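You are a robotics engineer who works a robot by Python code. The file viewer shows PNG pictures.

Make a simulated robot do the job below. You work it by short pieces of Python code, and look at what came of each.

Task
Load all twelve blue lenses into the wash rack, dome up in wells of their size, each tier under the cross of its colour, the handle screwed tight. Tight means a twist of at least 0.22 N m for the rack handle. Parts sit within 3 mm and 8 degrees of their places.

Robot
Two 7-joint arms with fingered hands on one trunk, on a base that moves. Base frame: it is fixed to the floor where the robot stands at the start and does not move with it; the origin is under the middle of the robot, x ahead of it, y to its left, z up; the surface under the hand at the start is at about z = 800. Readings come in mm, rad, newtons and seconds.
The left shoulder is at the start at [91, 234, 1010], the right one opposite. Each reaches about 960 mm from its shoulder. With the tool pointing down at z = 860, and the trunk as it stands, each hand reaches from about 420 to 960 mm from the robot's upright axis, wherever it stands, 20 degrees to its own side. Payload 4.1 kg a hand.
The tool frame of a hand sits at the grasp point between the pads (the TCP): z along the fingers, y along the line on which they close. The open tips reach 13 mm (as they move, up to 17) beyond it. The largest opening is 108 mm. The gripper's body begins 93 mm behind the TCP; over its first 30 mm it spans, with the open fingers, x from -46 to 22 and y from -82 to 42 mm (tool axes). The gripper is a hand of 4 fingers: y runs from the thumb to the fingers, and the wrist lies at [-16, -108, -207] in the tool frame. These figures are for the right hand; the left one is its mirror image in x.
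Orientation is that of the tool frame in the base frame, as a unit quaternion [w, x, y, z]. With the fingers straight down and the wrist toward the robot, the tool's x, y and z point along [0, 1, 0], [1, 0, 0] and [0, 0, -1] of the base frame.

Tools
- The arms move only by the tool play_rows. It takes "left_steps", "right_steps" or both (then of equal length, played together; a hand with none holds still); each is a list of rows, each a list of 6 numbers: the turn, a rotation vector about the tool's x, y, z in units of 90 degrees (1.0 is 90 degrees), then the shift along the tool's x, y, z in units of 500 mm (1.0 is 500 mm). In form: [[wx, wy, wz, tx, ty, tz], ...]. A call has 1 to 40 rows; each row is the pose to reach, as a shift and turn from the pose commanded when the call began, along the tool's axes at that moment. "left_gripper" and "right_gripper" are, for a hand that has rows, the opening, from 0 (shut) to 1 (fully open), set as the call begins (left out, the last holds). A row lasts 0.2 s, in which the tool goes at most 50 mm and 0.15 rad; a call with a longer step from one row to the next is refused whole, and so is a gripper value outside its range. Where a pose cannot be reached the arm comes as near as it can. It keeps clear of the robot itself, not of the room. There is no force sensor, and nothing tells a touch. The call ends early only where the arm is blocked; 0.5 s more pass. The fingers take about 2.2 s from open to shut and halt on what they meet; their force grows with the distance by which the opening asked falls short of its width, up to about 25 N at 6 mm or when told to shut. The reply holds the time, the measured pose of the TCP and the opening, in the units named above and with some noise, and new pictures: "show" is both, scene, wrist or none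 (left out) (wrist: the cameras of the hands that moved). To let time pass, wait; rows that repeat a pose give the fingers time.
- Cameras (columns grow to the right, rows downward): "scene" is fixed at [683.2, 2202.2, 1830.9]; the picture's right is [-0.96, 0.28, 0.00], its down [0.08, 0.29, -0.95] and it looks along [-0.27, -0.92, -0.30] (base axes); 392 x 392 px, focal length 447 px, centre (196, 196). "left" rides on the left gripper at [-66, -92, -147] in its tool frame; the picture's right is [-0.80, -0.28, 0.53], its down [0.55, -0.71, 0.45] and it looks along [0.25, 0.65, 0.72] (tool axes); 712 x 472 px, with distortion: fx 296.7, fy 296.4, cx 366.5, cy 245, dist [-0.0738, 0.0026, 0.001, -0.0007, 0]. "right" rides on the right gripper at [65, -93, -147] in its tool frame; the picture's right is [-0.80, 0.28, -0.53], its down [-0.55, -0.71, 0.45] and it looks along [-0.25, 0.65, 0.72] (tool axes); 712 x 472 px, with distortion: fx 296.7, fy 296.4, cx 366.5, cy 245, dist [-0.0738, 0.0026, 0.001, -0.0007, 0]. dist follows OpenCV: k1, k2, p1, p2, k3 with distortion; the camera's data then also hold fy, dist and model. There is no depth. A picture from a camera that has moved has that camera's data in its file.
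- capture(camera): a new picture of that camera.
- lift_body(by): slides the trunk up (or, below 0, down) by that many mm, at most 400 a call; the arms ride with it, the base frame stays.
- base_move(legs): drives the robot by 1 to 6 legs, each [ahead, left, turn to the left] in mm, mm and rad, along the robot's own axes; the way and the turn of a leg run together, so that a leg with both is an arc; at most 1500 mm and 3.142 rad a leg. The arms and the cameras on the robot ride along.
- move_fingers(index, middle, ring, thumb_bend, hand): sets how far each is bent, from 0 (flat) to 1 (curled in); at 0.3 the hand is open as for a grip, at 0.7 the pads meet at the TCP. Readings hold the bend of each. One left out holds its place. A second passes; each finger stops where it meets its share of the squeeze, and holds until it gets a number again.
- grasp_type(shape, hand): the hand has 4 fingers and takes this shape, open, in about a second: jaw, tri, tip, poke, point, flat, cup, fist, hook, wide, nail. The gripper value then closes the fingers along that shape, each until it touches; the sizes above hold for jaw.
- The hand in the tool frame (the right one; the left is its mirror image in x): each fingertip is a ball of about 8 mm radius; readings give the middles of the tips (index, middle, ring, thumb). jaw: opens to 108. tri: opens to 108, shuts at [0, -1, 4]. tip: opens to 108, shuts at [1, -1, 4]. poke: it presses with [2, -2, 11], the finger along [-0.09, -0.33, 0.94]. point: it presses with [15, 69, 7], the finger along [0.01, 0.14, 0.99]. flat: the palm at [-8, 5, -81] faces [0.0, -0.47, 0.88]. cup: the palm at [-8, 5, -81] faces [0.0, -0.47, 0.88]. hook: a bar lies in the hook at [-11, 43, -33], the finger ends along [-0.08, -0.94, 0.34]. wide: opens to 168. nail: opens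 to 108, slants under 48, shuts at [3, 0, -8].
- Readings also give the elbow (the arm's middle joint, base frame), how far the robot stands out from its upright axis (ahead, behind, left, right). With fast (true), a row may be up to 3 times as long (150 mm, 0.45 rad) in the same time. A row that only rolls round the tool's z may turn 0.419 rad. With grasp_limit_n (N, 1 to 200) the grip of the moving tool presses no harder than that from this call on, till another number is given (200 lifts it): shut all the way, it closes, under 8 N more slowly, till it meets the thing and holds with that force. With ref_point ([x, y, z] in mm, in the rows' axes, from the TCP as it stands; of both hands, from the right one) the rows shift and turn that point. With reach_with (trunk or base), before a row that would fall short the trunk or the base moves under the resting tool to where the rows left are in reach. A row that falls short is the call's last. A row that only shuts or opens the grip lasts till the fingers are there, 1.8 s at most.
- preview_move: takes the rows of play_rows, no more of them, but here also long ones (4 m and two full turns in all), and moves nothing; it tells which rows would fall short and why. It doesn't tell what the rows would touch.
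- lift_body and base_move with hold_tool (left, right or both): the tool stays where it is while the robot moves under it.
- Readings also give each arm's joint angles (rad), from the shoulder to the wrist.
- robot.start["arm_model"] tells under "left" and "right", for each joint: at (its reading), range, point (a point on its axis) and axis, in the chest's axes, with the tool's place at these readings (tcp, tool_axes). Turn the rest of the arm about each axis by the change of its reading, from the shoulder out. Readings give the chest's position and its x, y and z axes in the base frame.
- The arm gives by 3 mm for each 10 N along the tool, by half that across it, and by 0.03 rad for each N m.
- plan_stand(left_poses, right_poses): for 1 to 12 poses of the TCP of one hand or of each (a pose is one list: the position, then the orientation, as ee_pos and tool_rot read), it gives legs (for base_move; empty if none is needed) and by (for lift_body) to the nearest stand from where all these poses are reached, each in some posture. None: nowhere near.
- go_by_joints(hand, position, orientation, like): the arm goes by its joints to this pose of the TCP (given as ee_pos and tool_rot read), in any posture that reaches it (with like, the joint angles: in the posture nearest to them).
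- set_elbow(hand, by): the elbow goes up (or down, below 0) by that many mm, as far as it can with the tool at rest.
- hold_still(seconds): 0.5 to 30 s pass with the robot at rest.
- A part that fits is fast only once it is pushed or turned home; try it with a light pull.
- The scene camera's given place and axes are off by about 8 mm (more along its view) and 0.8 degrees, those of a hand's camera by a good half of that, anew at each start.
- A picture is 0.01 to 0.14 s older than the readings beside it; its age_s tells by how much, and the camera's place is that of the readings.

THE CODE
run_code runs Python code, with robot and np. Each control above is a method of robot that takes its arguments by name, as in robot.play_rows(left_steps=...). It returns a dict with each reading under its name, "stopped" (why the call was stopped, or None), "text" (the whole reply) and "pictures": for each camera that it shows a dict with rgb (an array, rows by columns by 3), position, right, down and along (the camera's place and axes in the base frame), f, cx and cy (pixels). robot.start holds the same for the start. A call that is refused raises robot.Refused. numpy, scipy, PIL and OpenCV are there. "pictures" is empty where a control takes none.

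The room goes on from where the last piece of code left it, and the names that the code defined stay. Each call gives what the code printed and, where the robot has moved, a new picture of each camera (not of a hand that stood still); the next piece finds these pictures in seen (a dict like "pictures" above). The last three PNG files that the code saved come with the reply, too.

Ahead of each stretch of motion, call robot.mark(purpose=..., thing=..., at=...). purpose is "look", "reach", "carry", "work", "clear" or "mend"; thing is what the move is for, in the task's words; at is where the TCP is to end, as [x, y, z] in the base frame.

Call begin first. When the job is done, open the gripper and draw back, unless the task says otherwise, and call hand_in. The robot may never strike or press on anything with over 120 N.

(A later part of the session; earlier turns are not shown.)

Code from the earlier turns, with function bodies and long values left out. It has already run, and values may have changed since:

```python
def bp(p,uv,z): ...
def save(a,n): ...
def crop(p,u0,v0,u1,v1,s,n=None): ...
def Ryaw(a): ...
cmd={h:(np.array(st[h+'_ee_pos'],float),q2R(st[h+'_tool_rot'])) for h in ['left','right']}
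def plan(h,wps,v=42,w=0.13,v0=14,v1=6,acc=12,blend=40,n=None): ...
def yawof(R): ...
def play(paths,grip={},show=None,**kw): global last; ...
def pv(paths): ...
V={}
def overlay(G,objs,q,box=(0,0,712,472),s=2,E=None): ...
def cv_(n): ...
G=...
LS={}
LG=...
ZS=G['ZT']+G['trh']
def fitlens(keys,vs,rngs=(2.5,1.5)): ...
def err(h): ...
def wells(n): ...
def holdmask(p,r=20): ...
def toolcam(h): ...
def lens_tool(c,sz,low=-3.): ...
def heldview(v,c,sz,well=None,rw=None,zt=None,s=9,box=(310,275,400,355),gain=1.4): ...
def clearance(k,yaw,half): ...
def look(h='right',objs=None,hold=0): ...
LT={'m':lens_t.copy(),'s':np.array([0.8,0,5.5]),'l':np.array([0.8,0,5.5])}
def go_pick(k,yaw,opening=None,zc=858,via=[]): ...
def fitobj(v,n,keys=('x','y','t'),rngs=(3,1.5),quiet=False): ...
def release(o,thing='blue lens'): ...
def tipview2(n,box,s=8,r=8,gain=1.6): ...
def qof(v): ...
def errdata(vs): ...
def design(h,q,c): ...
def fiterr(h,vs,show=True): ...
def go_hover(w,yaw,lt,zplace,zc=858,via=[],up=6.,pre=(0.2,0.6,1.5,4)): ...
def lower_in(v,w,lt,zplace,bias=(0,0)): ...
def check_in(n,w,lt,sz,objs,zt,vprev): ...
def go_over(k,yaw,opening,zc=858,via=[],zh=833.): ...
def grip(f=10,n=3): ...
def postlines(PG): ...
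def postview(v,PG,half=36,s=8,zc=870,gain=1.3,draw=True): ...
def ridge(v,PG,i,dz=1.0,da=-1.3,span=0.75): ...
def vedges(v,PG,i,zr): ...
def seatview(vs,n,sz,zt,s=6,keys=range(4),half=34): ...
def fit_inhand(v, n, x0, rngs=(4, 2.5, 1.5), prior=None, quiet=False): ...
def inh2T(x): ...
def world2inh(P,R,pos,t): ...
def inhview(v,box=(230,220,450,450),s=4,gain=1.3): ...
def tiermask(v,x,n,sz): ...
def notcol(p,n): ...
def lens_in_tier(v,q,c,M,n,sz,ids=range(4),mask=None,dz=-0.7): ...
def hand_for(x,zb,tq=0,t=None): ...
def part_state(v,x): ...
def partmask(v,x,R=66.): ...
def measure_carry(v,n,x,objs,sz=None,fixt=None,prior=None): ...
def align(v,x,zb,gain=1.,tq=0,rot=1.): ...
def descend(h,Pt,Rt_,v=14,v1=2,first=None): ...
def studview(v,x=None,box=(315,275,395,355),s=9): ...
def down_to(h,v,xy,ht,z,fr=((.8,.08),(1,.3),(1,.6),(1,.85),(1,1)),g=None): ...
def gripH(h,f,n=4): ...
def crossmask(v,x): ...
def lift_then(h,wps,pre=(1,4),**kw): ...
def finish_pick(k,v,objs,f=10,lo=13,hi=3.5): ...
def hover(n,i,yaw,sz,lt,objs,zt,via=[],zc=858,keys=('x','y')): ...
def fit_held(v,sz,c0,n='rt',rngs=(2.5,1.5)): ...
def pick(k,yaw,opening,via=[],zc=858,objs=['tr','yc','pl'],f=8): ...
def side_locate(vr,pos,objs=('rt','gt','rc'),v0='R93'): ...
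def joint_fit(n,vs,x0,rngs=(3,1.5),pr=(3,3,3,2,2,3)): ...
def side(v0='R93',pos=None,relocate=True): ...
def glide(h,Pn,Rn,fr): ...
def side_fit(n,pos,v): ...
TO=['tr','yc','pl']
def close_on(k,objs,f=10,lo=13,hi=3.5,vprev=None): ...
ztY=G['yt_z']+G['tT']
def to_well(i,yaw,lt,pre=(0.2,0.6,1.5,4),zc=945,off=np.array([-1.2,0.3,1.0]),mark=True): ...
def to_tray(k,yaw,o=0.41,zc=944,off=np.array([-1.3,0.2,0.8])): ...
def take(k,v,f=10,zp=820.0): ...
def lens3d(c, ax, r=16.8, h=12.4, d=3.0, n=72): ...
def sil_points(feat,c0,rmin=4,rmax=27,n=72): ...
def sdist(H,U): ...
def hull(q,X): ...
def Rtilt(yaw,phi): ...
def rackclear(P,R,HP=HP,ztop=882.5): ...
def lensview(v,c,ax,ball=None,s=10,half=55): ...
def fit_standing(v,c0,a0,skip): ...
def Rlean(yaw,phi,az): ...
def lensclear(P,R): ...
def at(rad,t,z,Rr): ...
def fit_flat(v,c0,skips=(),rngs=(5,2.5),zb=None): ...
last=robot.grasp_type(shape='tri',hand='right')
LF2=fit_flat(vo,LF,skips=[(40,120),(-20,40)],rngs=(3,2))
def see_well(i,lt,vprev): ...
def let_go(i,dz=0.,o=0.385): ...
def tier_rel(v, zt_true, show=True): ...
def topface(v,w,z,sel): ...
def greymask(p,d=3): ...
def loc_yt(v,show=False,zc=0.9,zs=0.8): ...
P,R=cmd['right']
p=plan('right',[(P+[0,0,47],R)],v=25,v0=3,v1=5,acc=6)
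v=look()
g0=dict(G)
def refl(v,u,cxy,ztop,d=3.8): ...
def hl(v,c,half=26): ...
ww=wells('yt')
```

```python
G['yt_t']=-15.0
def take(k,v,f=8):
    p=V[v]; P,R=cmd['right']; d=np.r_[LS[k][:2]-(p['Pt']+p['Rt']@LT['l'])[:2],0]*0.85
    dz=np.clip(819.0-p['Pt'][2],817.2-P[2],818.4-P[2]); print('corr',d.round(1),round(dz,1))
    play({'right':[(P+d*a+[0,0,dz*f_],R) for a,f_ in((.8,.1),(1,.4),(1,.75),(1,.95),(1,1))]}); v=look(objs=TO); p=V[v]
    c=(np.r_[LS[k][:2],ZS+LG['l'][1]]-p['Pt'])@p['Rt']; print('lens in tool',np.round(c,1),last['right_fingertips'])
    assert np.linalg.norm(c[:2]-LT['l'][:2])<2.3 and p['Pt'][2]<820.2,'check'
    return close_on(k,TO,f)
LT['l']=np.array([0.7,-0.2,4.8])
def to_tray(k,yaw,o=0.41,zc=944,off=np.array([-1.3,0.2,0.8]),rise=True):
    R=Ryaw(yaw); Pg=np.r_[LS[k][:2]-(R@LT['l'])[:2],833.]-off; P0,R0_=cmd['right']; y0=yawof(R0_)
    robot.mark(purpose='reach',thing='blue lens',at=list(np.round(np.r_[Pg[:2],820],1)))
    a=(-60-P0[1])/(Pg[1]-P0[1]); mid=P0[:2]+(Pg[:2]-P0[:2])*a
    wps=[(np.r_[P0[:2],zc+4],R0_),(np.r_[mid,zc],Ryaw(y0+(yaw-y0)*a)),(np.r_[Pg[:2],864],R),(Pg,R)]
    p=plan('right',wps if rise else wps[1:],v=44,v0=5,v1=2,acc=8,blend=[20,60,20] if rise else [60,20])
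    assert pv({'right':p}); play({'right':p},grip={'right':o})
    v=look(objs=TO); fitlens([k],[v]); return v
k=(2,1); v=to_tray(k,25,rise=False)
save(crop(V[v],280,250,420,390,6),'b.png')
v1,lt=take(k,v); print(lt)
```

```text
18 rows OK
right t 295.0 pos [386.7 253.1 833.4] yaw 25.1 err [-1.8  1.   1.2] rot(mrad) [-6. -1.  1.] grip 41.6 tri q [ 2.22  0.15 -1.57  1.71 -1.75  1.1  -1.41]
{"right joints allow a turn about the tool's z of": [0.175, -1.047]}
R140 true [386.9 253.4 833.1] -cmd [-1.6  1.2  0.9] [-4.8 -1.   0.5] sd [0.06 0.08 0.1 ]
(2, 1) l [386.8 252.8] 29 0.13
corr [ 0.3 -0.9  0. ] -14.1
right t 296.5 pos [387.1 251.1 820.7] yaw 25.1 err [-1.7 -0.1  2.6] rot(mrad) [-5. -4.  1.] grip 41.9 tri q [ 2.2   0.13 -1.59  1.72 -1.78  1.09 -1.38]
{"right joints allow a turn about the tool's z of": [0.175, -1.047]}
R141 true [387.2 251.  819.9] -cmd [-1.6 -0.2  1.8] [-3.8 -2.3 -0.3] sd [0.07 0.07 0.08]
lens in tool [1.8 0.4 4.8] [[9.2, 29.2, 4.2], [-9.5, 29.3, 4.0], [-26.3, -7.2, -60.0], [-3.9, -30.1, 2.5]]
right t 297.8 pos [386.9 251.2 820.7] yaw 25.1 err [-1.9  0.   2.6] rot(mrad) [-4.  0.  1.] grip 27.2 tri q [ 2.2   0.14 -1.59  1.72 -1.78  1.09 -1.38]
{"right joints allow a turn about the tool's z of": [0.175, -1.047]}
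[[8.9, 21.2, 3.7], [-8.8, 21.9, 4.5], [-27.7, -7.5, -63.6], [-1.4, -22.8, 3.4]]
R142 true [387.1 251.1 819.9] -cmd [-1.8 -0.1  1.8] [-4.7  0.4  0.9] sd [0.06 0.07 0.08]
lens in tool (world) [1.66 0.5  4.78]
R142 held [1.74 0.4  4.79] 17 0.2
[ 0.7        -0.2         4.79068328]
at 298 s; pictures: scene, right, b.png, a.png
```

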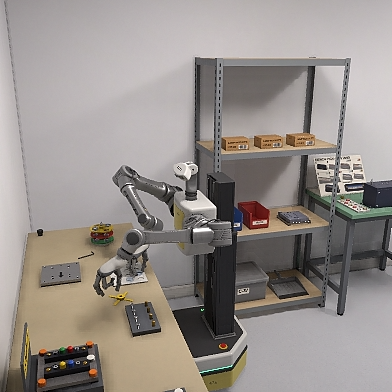

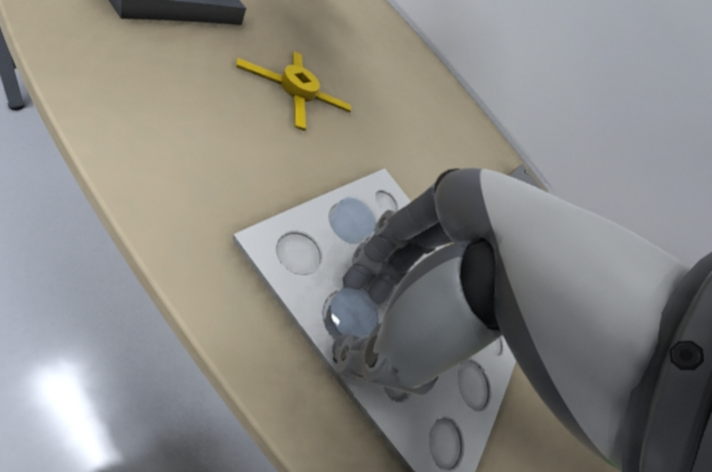

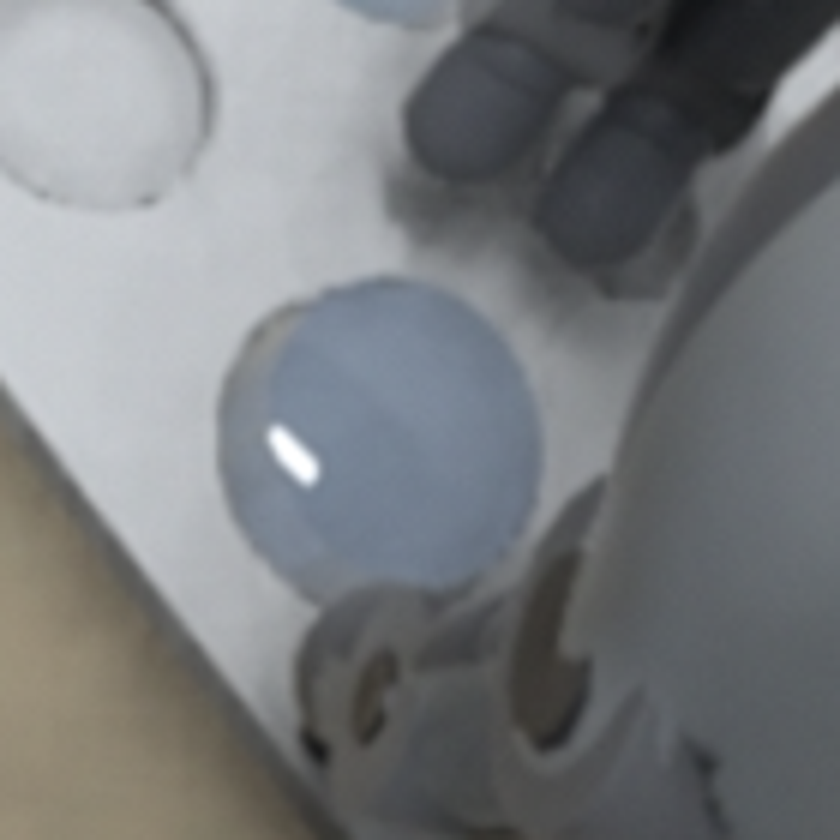

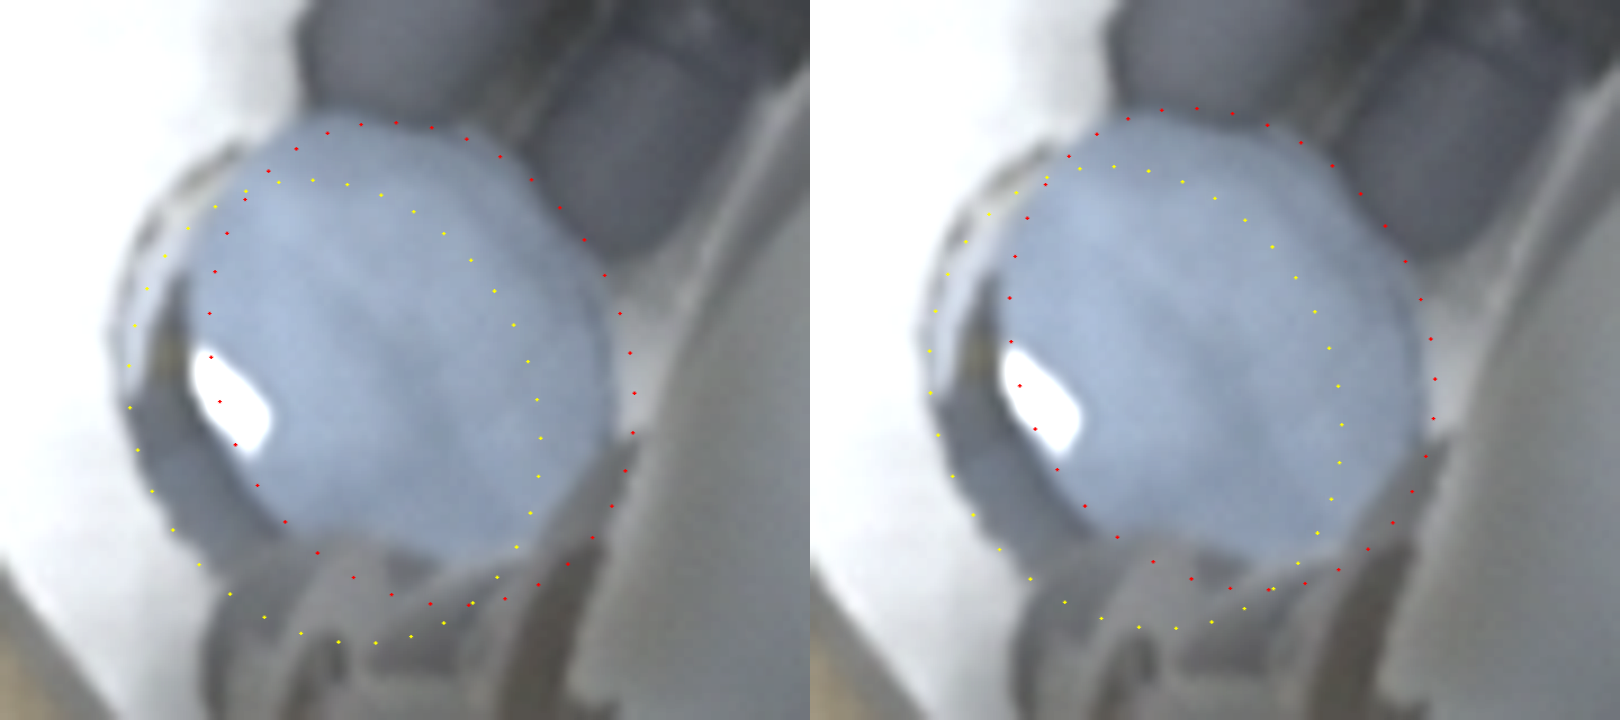

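```python
lt=np.array([2.0,0.3,4.8])
w=to_well(3,12,lt,off=np.array([-1.0,0.,0.9]),zc=947)
v,lt2=see_well(3,lt,v1)
save(seatview([v],'yt','l',ztY,s=12,keys=[0,2],half=40),'c.png')
```

```text
[(389, 251, 818), (389, 251, 819), (389, 251, 820), (389, 251, 822), (389, 251, 830), (389, 251, 844), (392, 242, 862), (399, 217, 871), (409, 185, 880), (421, 147, 890), (433, 109, 901), (444, 70, 911), (456, 32, 921), (468, -7, 932), (480, -45, 940), (492, -85, 946), (504, -124, 947), (515, -159, 947), (524, -190, 947), (532, -216, 947), (539, -238, 944), (541, -244, 928), (541, -244, 915), (541, -244, 906), (541, -244, 903)]
25 rows OK
right t 303.3 pos [ 539.4 -245.2  905.7] yaw 11.9 err [-1.6 -0.9  2.9] rot(mrad) [-4. -2. -2.] grip 27.2 tri q [ 1.95  1.52 -1.75  2.08 -1.65  0.94 -2.31]
{"right joints allow a turn about the tool's z of": [5.76, -0.349]}
R143 true [ 541.3 -244.7  903.5] -cmd [ 0.3 -0.3  0.7] [-1.6  1.6  5.7] 93
R143 held [2.   1.95 4.8 ] 23 0.2
lens-well [ 1.25 -0.35  7.1 ] [[10.2, 20.3, 4.2], [-9.6, 21.0, 3.6], [-27.9, -5.3, -70.0], [-1.4, -22.8, 3.4]]
at 303 s; pictures: scene, right, a.png, b.png, c.png
```

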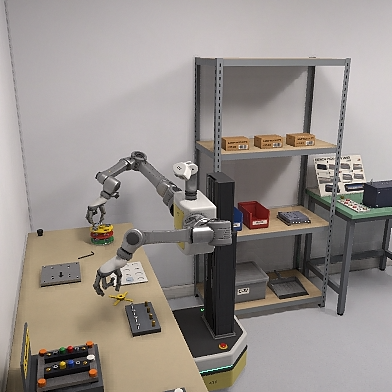

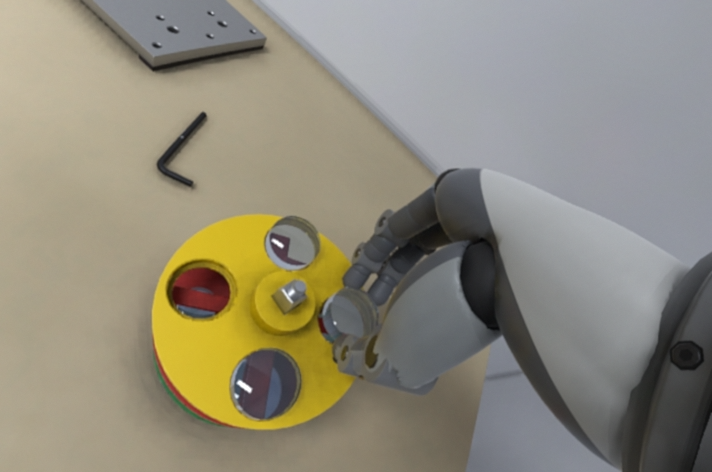

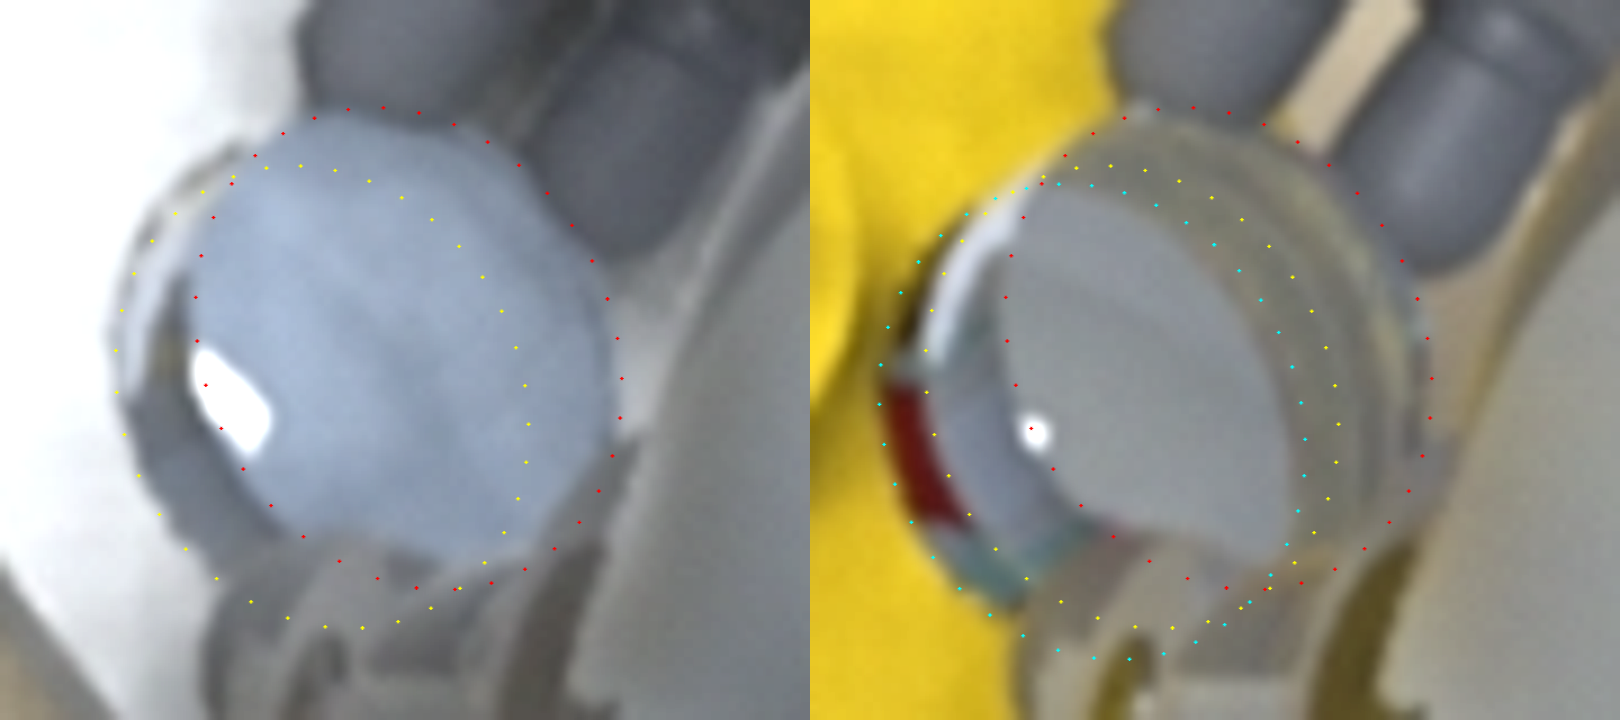

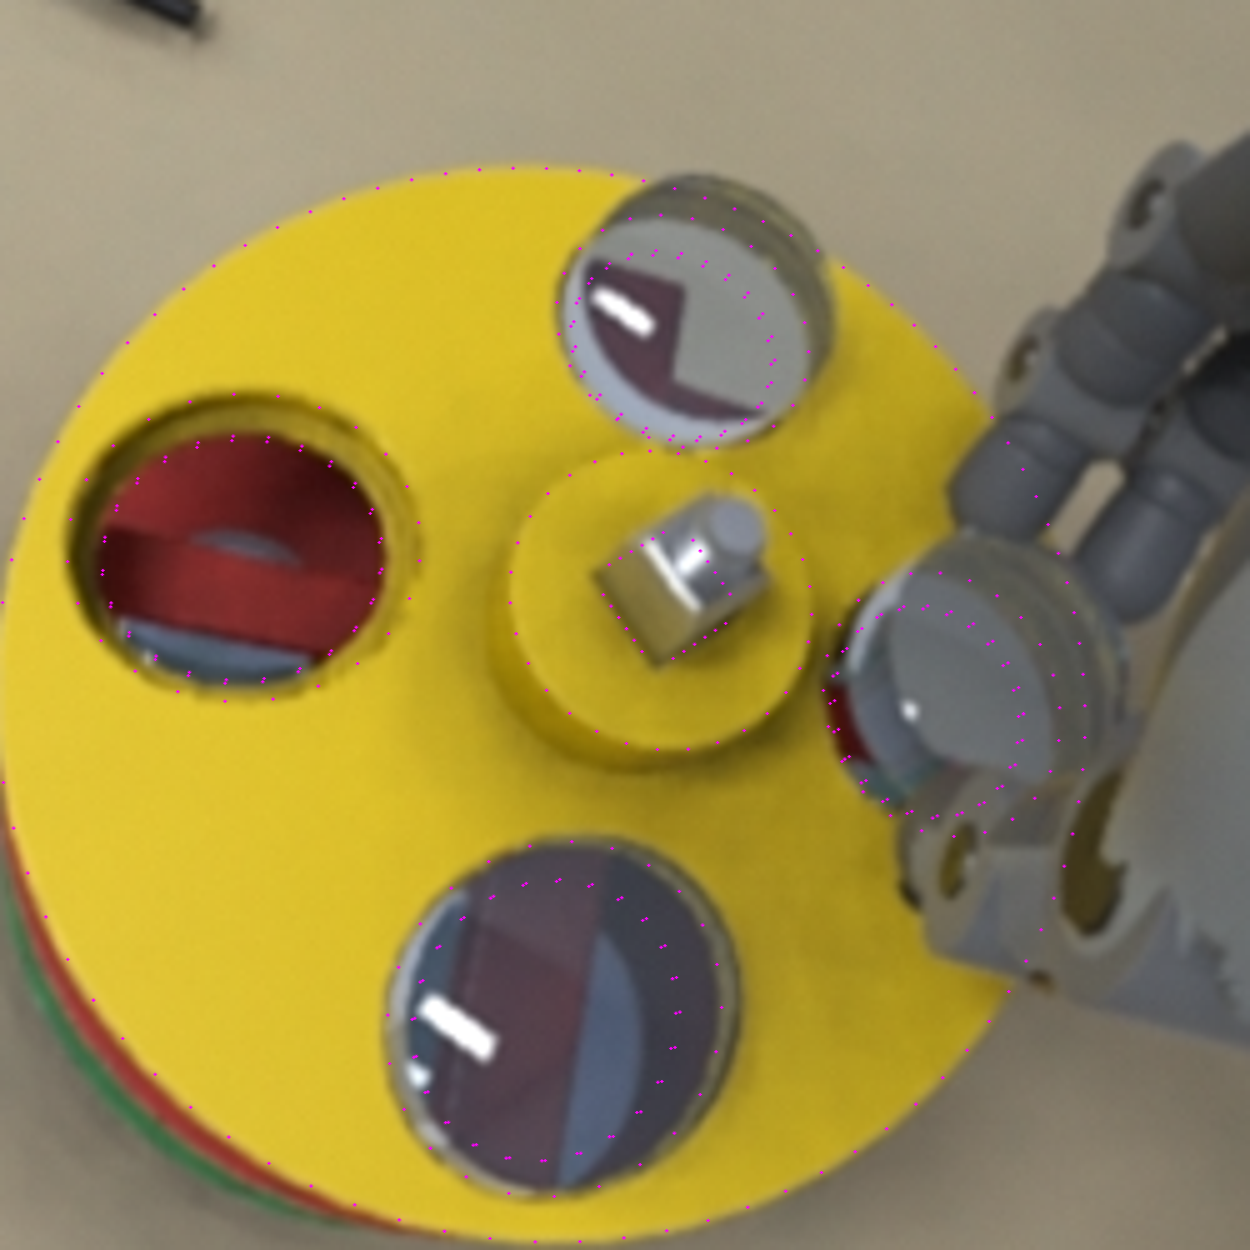

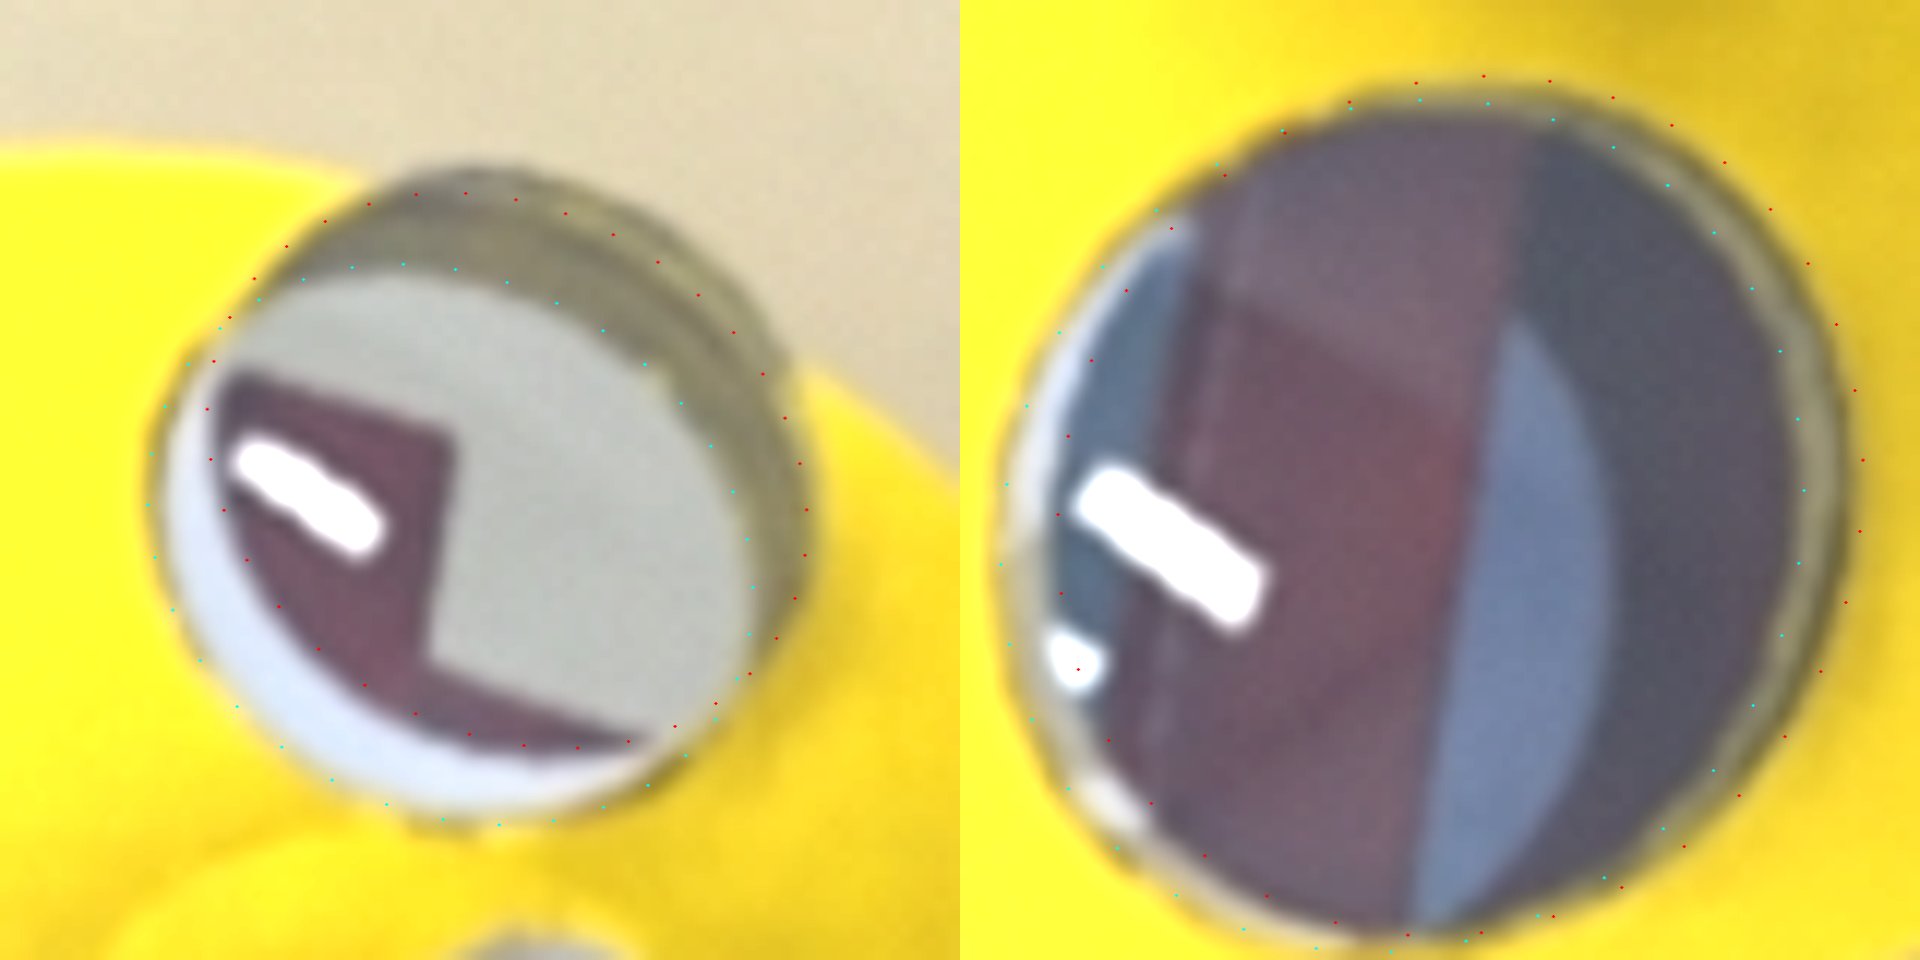

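```python
fitobj(v,'yt',('t',),rngs=(2.5,1.5)); loc_yt(v); w=wells('yt')[3]
lt=np.array([2.0,0.5,4.8]); p_=V[v]; d=np.r_[w-(p_['Pt']+p_['Rt']@lt)[:2],0]*0.9; P,R=cmd['right']; dz=895.9-P[2]; print(d,dz)
play({'right':[(P+d+[0,0,dz*f],R) for f in(.08,.35,.75,1)]})
vp=v; v,lt2=see_well(3,lt,vp)
```

```text
yt {'t': -15.31} moved [-0.31] sd [0.15] 94 0.17
R143 true [ 541.2 -244.7  903.5] -cmd [ 0.2 -0.4  0.7] [-1.5  2.   3.5] 95
[-1.41483078  0.21855721  0.        ] -6.937406697499114
right t 304.6 pos [ 539.  -244.2  899. ] yaw 11.8 err [-0.6 -0.1  3.1] rot(mrad) [-2. -6. -4.] grip 26.4 tri q [ 1.94  1.51 -1.75  2.09 -1.67  0.94 -2.29]
{"right joints allow a turn about the tool's z of": [5.76, -0.349]}
R144 true [ 540.2 -243.7  897.7] -cmd [0.6 0.4 1.8] [ 0.4  0.3 -4.9] 89
R144 held [2.66 0.81 4.8 ] 31 0.31
lens-well [0.58 0.81 1.3 ] [[10.0, 20.5, 3.8], [-8.8, 21.2, 4.9], [-27.9, -5.3, -70.0], [-1.4, -22.8, 3.4]]
at 305 s; pictures: scene, right, a.png, b.png
```

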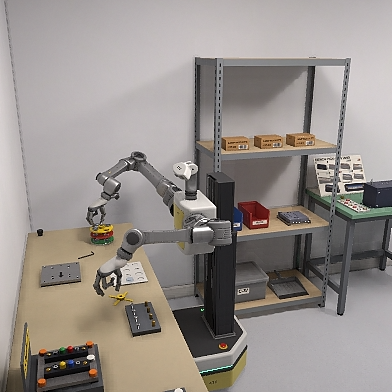

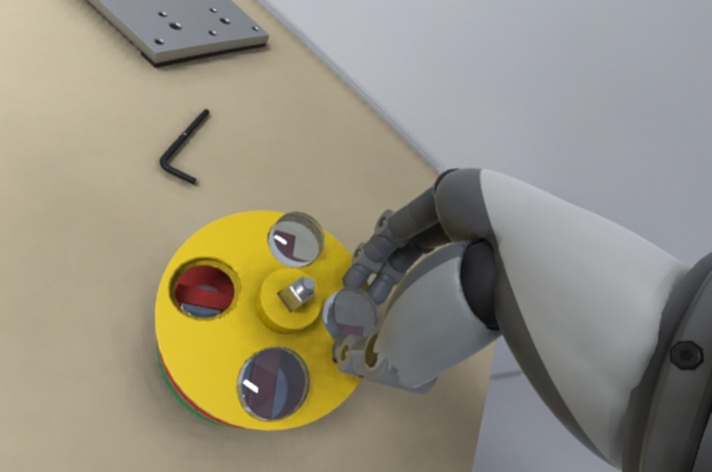

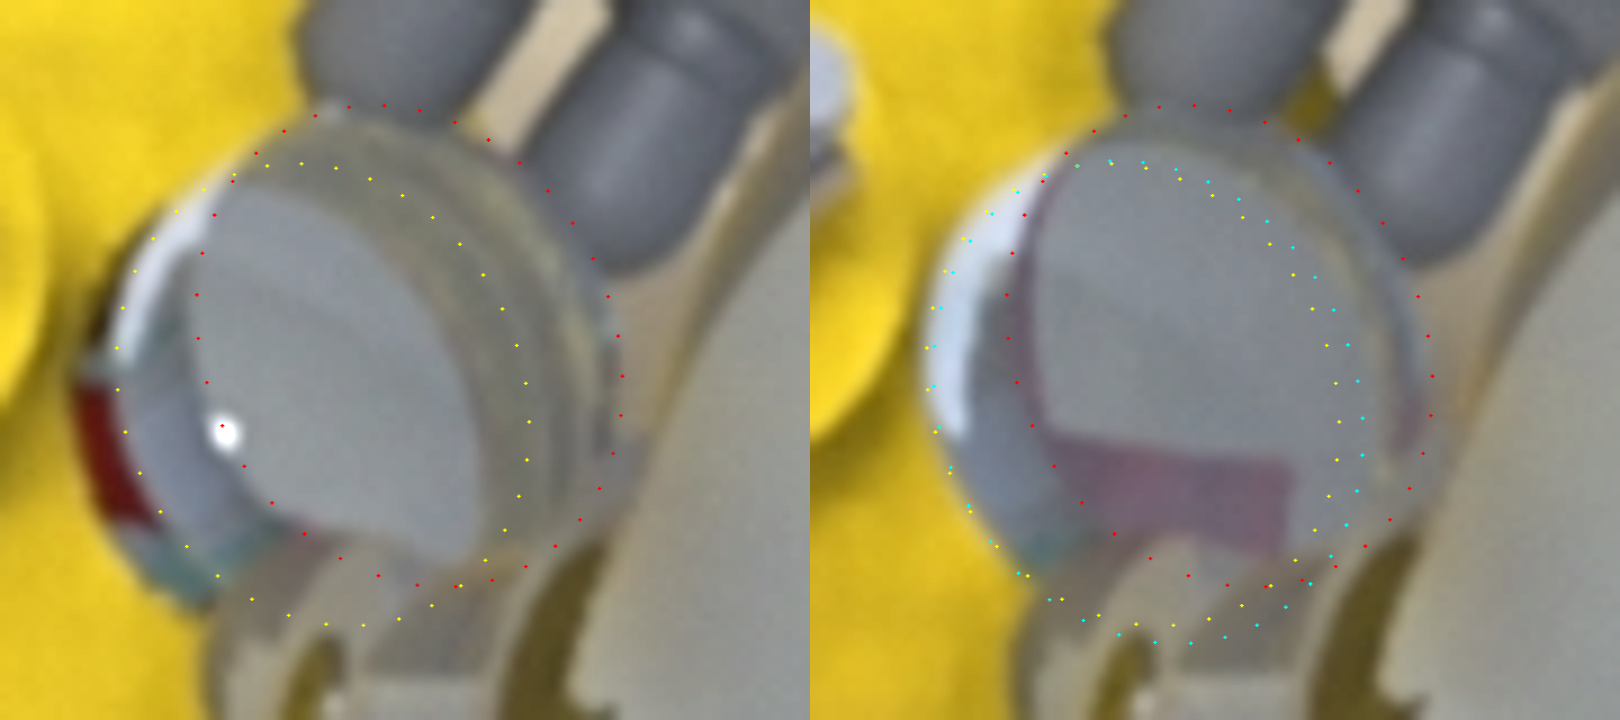

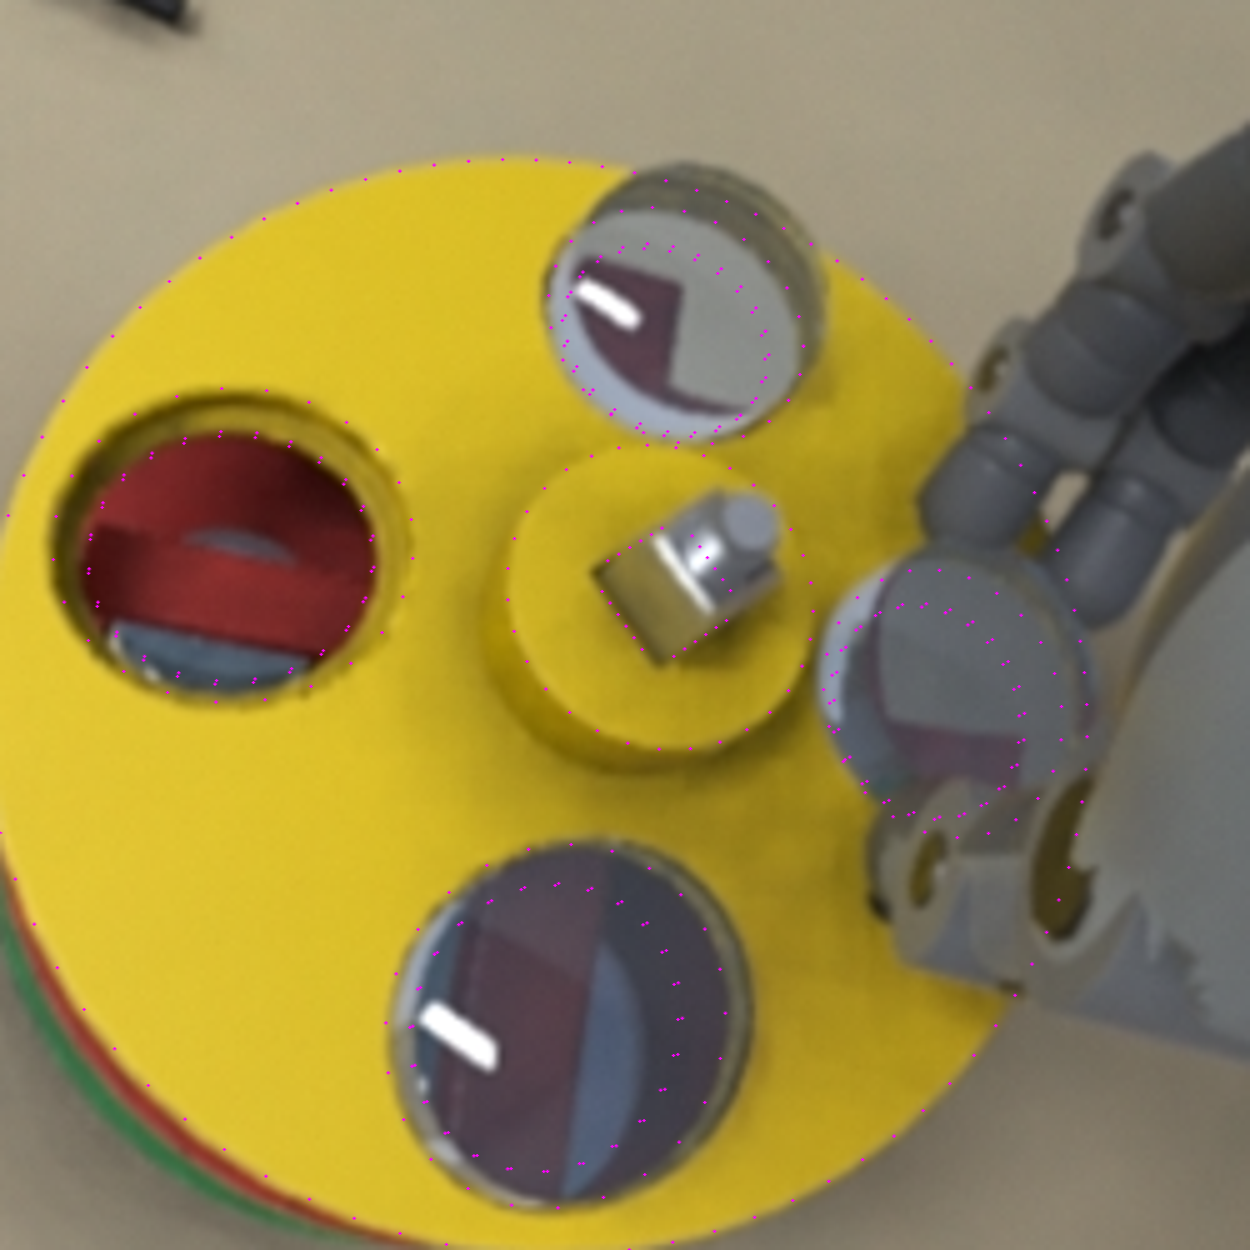

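```python
P,R=cmd['right']
play({'right':[(P+[-0.6,-0.9,0],R),(P+[-0.6,-0.9,-0.7],R)]})
vp=v; v,lt2=see_well(3,lt,vp)
```

```text
right t 305.5 pos [ 537.5 -244.   898.7] yaw 11.8 err [-1.5  1.   3.5] rot(mrad) [-1. -4. -4.] grip 25.8 tri q [ 1.93  1.52 -1.75  2.09 -1.67  0.94 -2.29]
{"right joints allow a turn about the tool's z of": [5.76, -0.349]}
R145 true [ 539.9 -244.6  896.8] -cmd [0.8 0.4 1.6] [-2.5  1.6 -4.3] 83
R145 held [2.77 1.15 4.8 ] 29 0.22
lens-well [ 0.23 -0.1   0.38] [[10.0, 20.5, 3.8], [-8.8, 21.2, 4.9], [-26.4, -5.1, -70.7], [-1.1, -22.1, 2.6]]
at 305 s; pictures: scene, a.png, b.png
```

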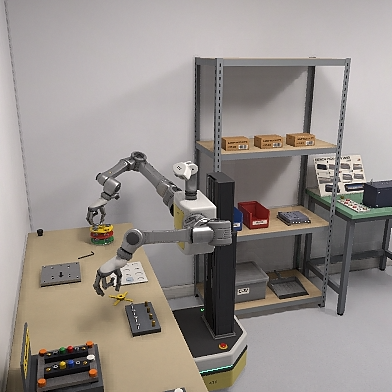

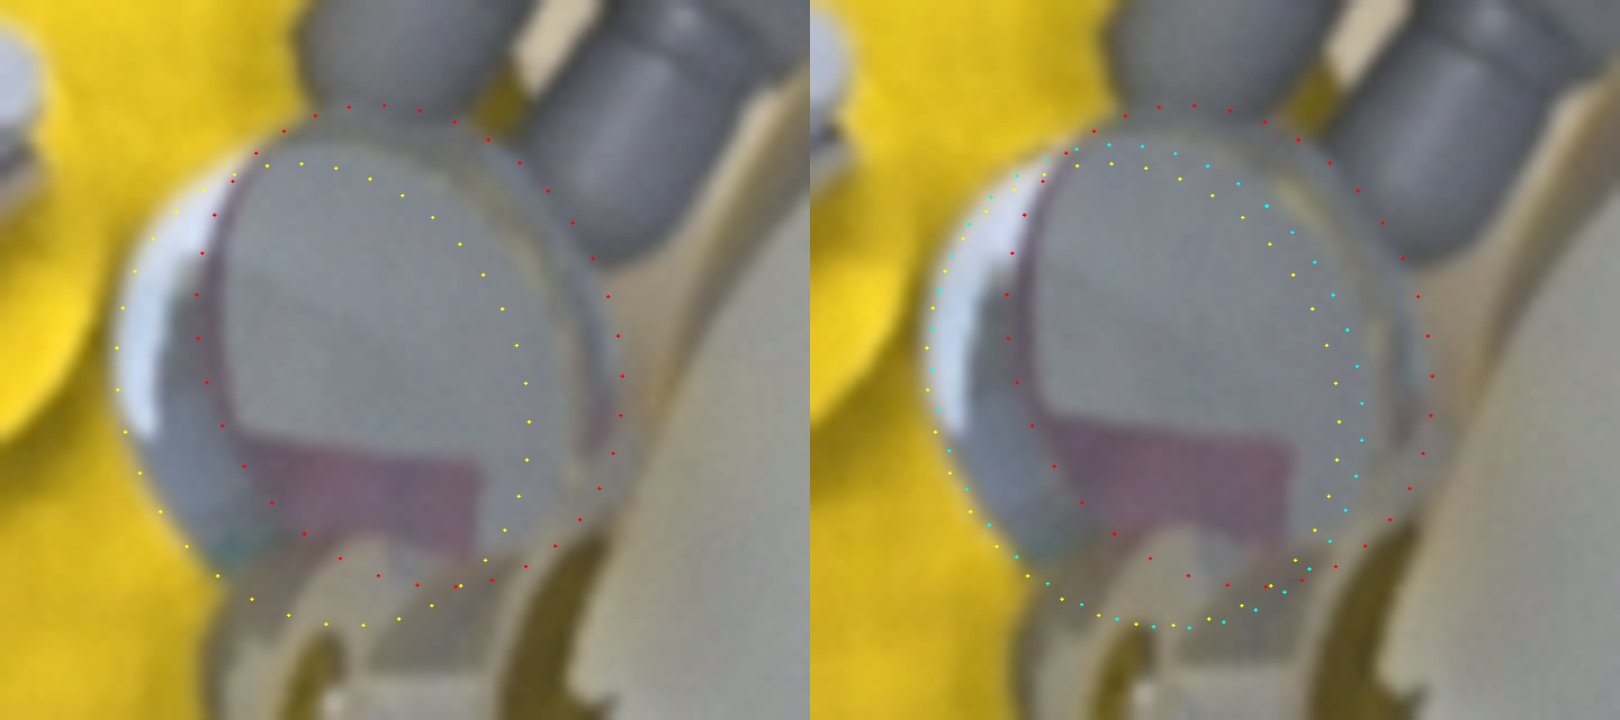

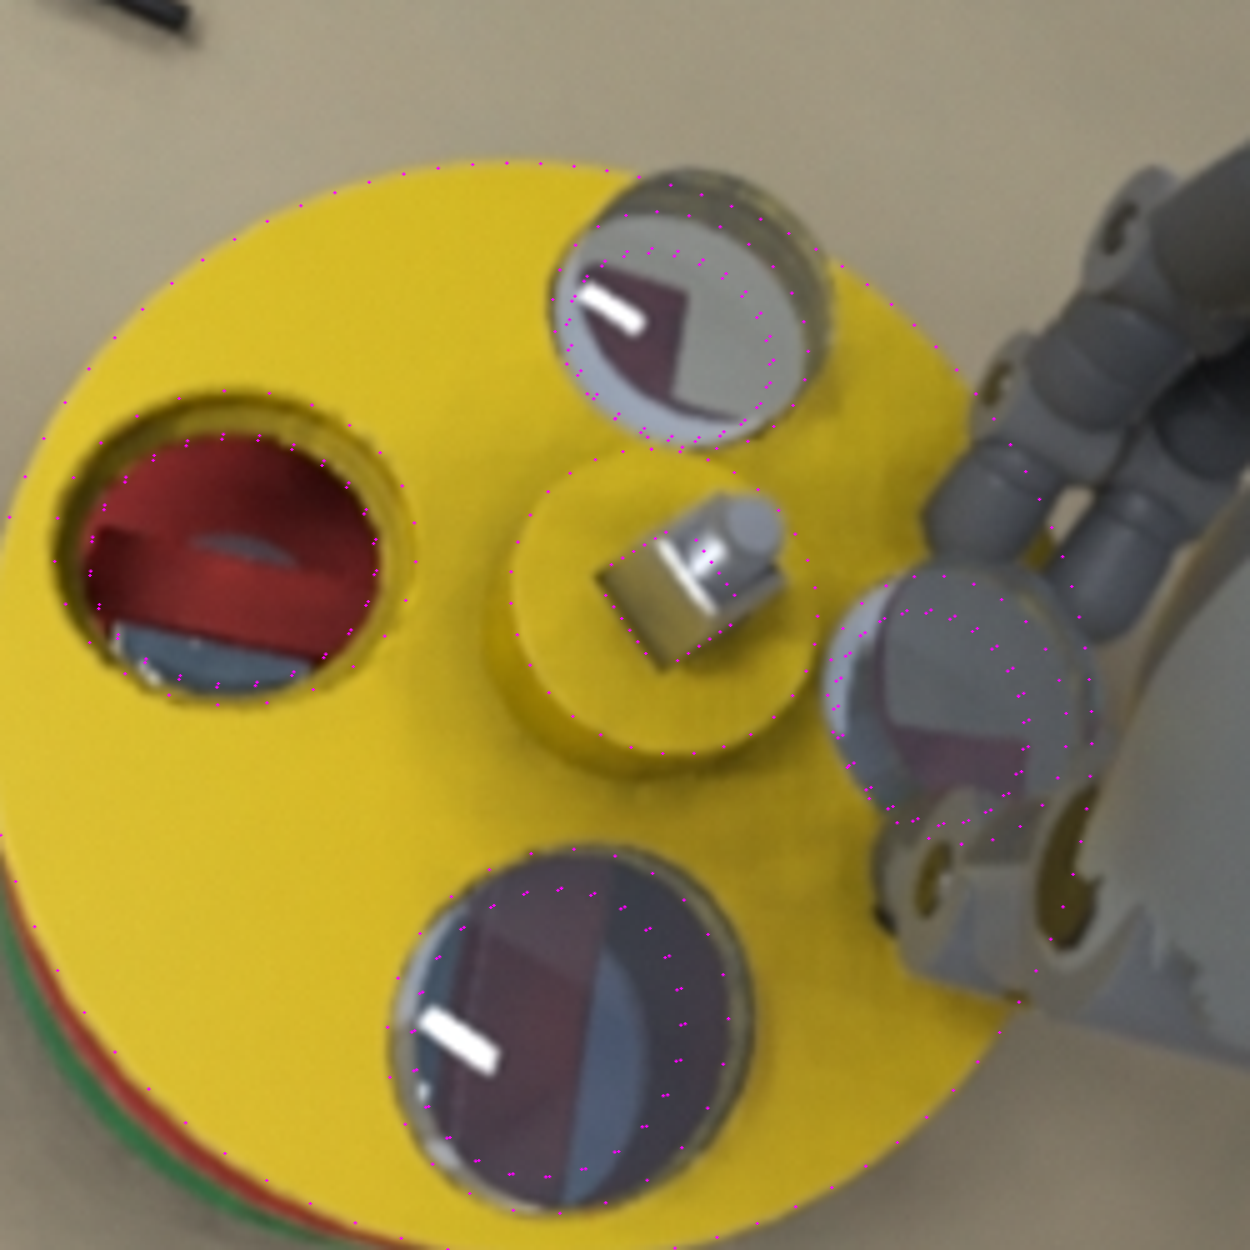

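```python
v=let_go(3,0.,0.385)
box=(315,278,395,358)
save(np.hstack([np.clip(crop(V[u],*box,8)*1.4,0,255) for u in('R145',v)]),'b.png')
```

```text
right t 307.2 pos [ 536.9 -243.1  897.8] yaw 11.8 err [-2.1  1.9  2.6] rot(mrad) [-3. -3. -4.] grip 40.1 tri q [ 1.93  1.52 -1.75  2.09 -1.67  0.94 -2.29]
{"right joints allow a turn about the tool's z of": [5.76, -0.349]}
[[8.3, 28.2, 4.5], [-9.8, 25.9, 4.1], [-26.8, -7.6, -61.3], [-1.3, -27.1, 2.6]]
R146 true [ 539.4 -244.   896.3] -cmd [0.4 1.  1.1] [-4.5 -0.1 -1.3] 85
at 307 s; pictures: scene, right, a.png, b.png
```

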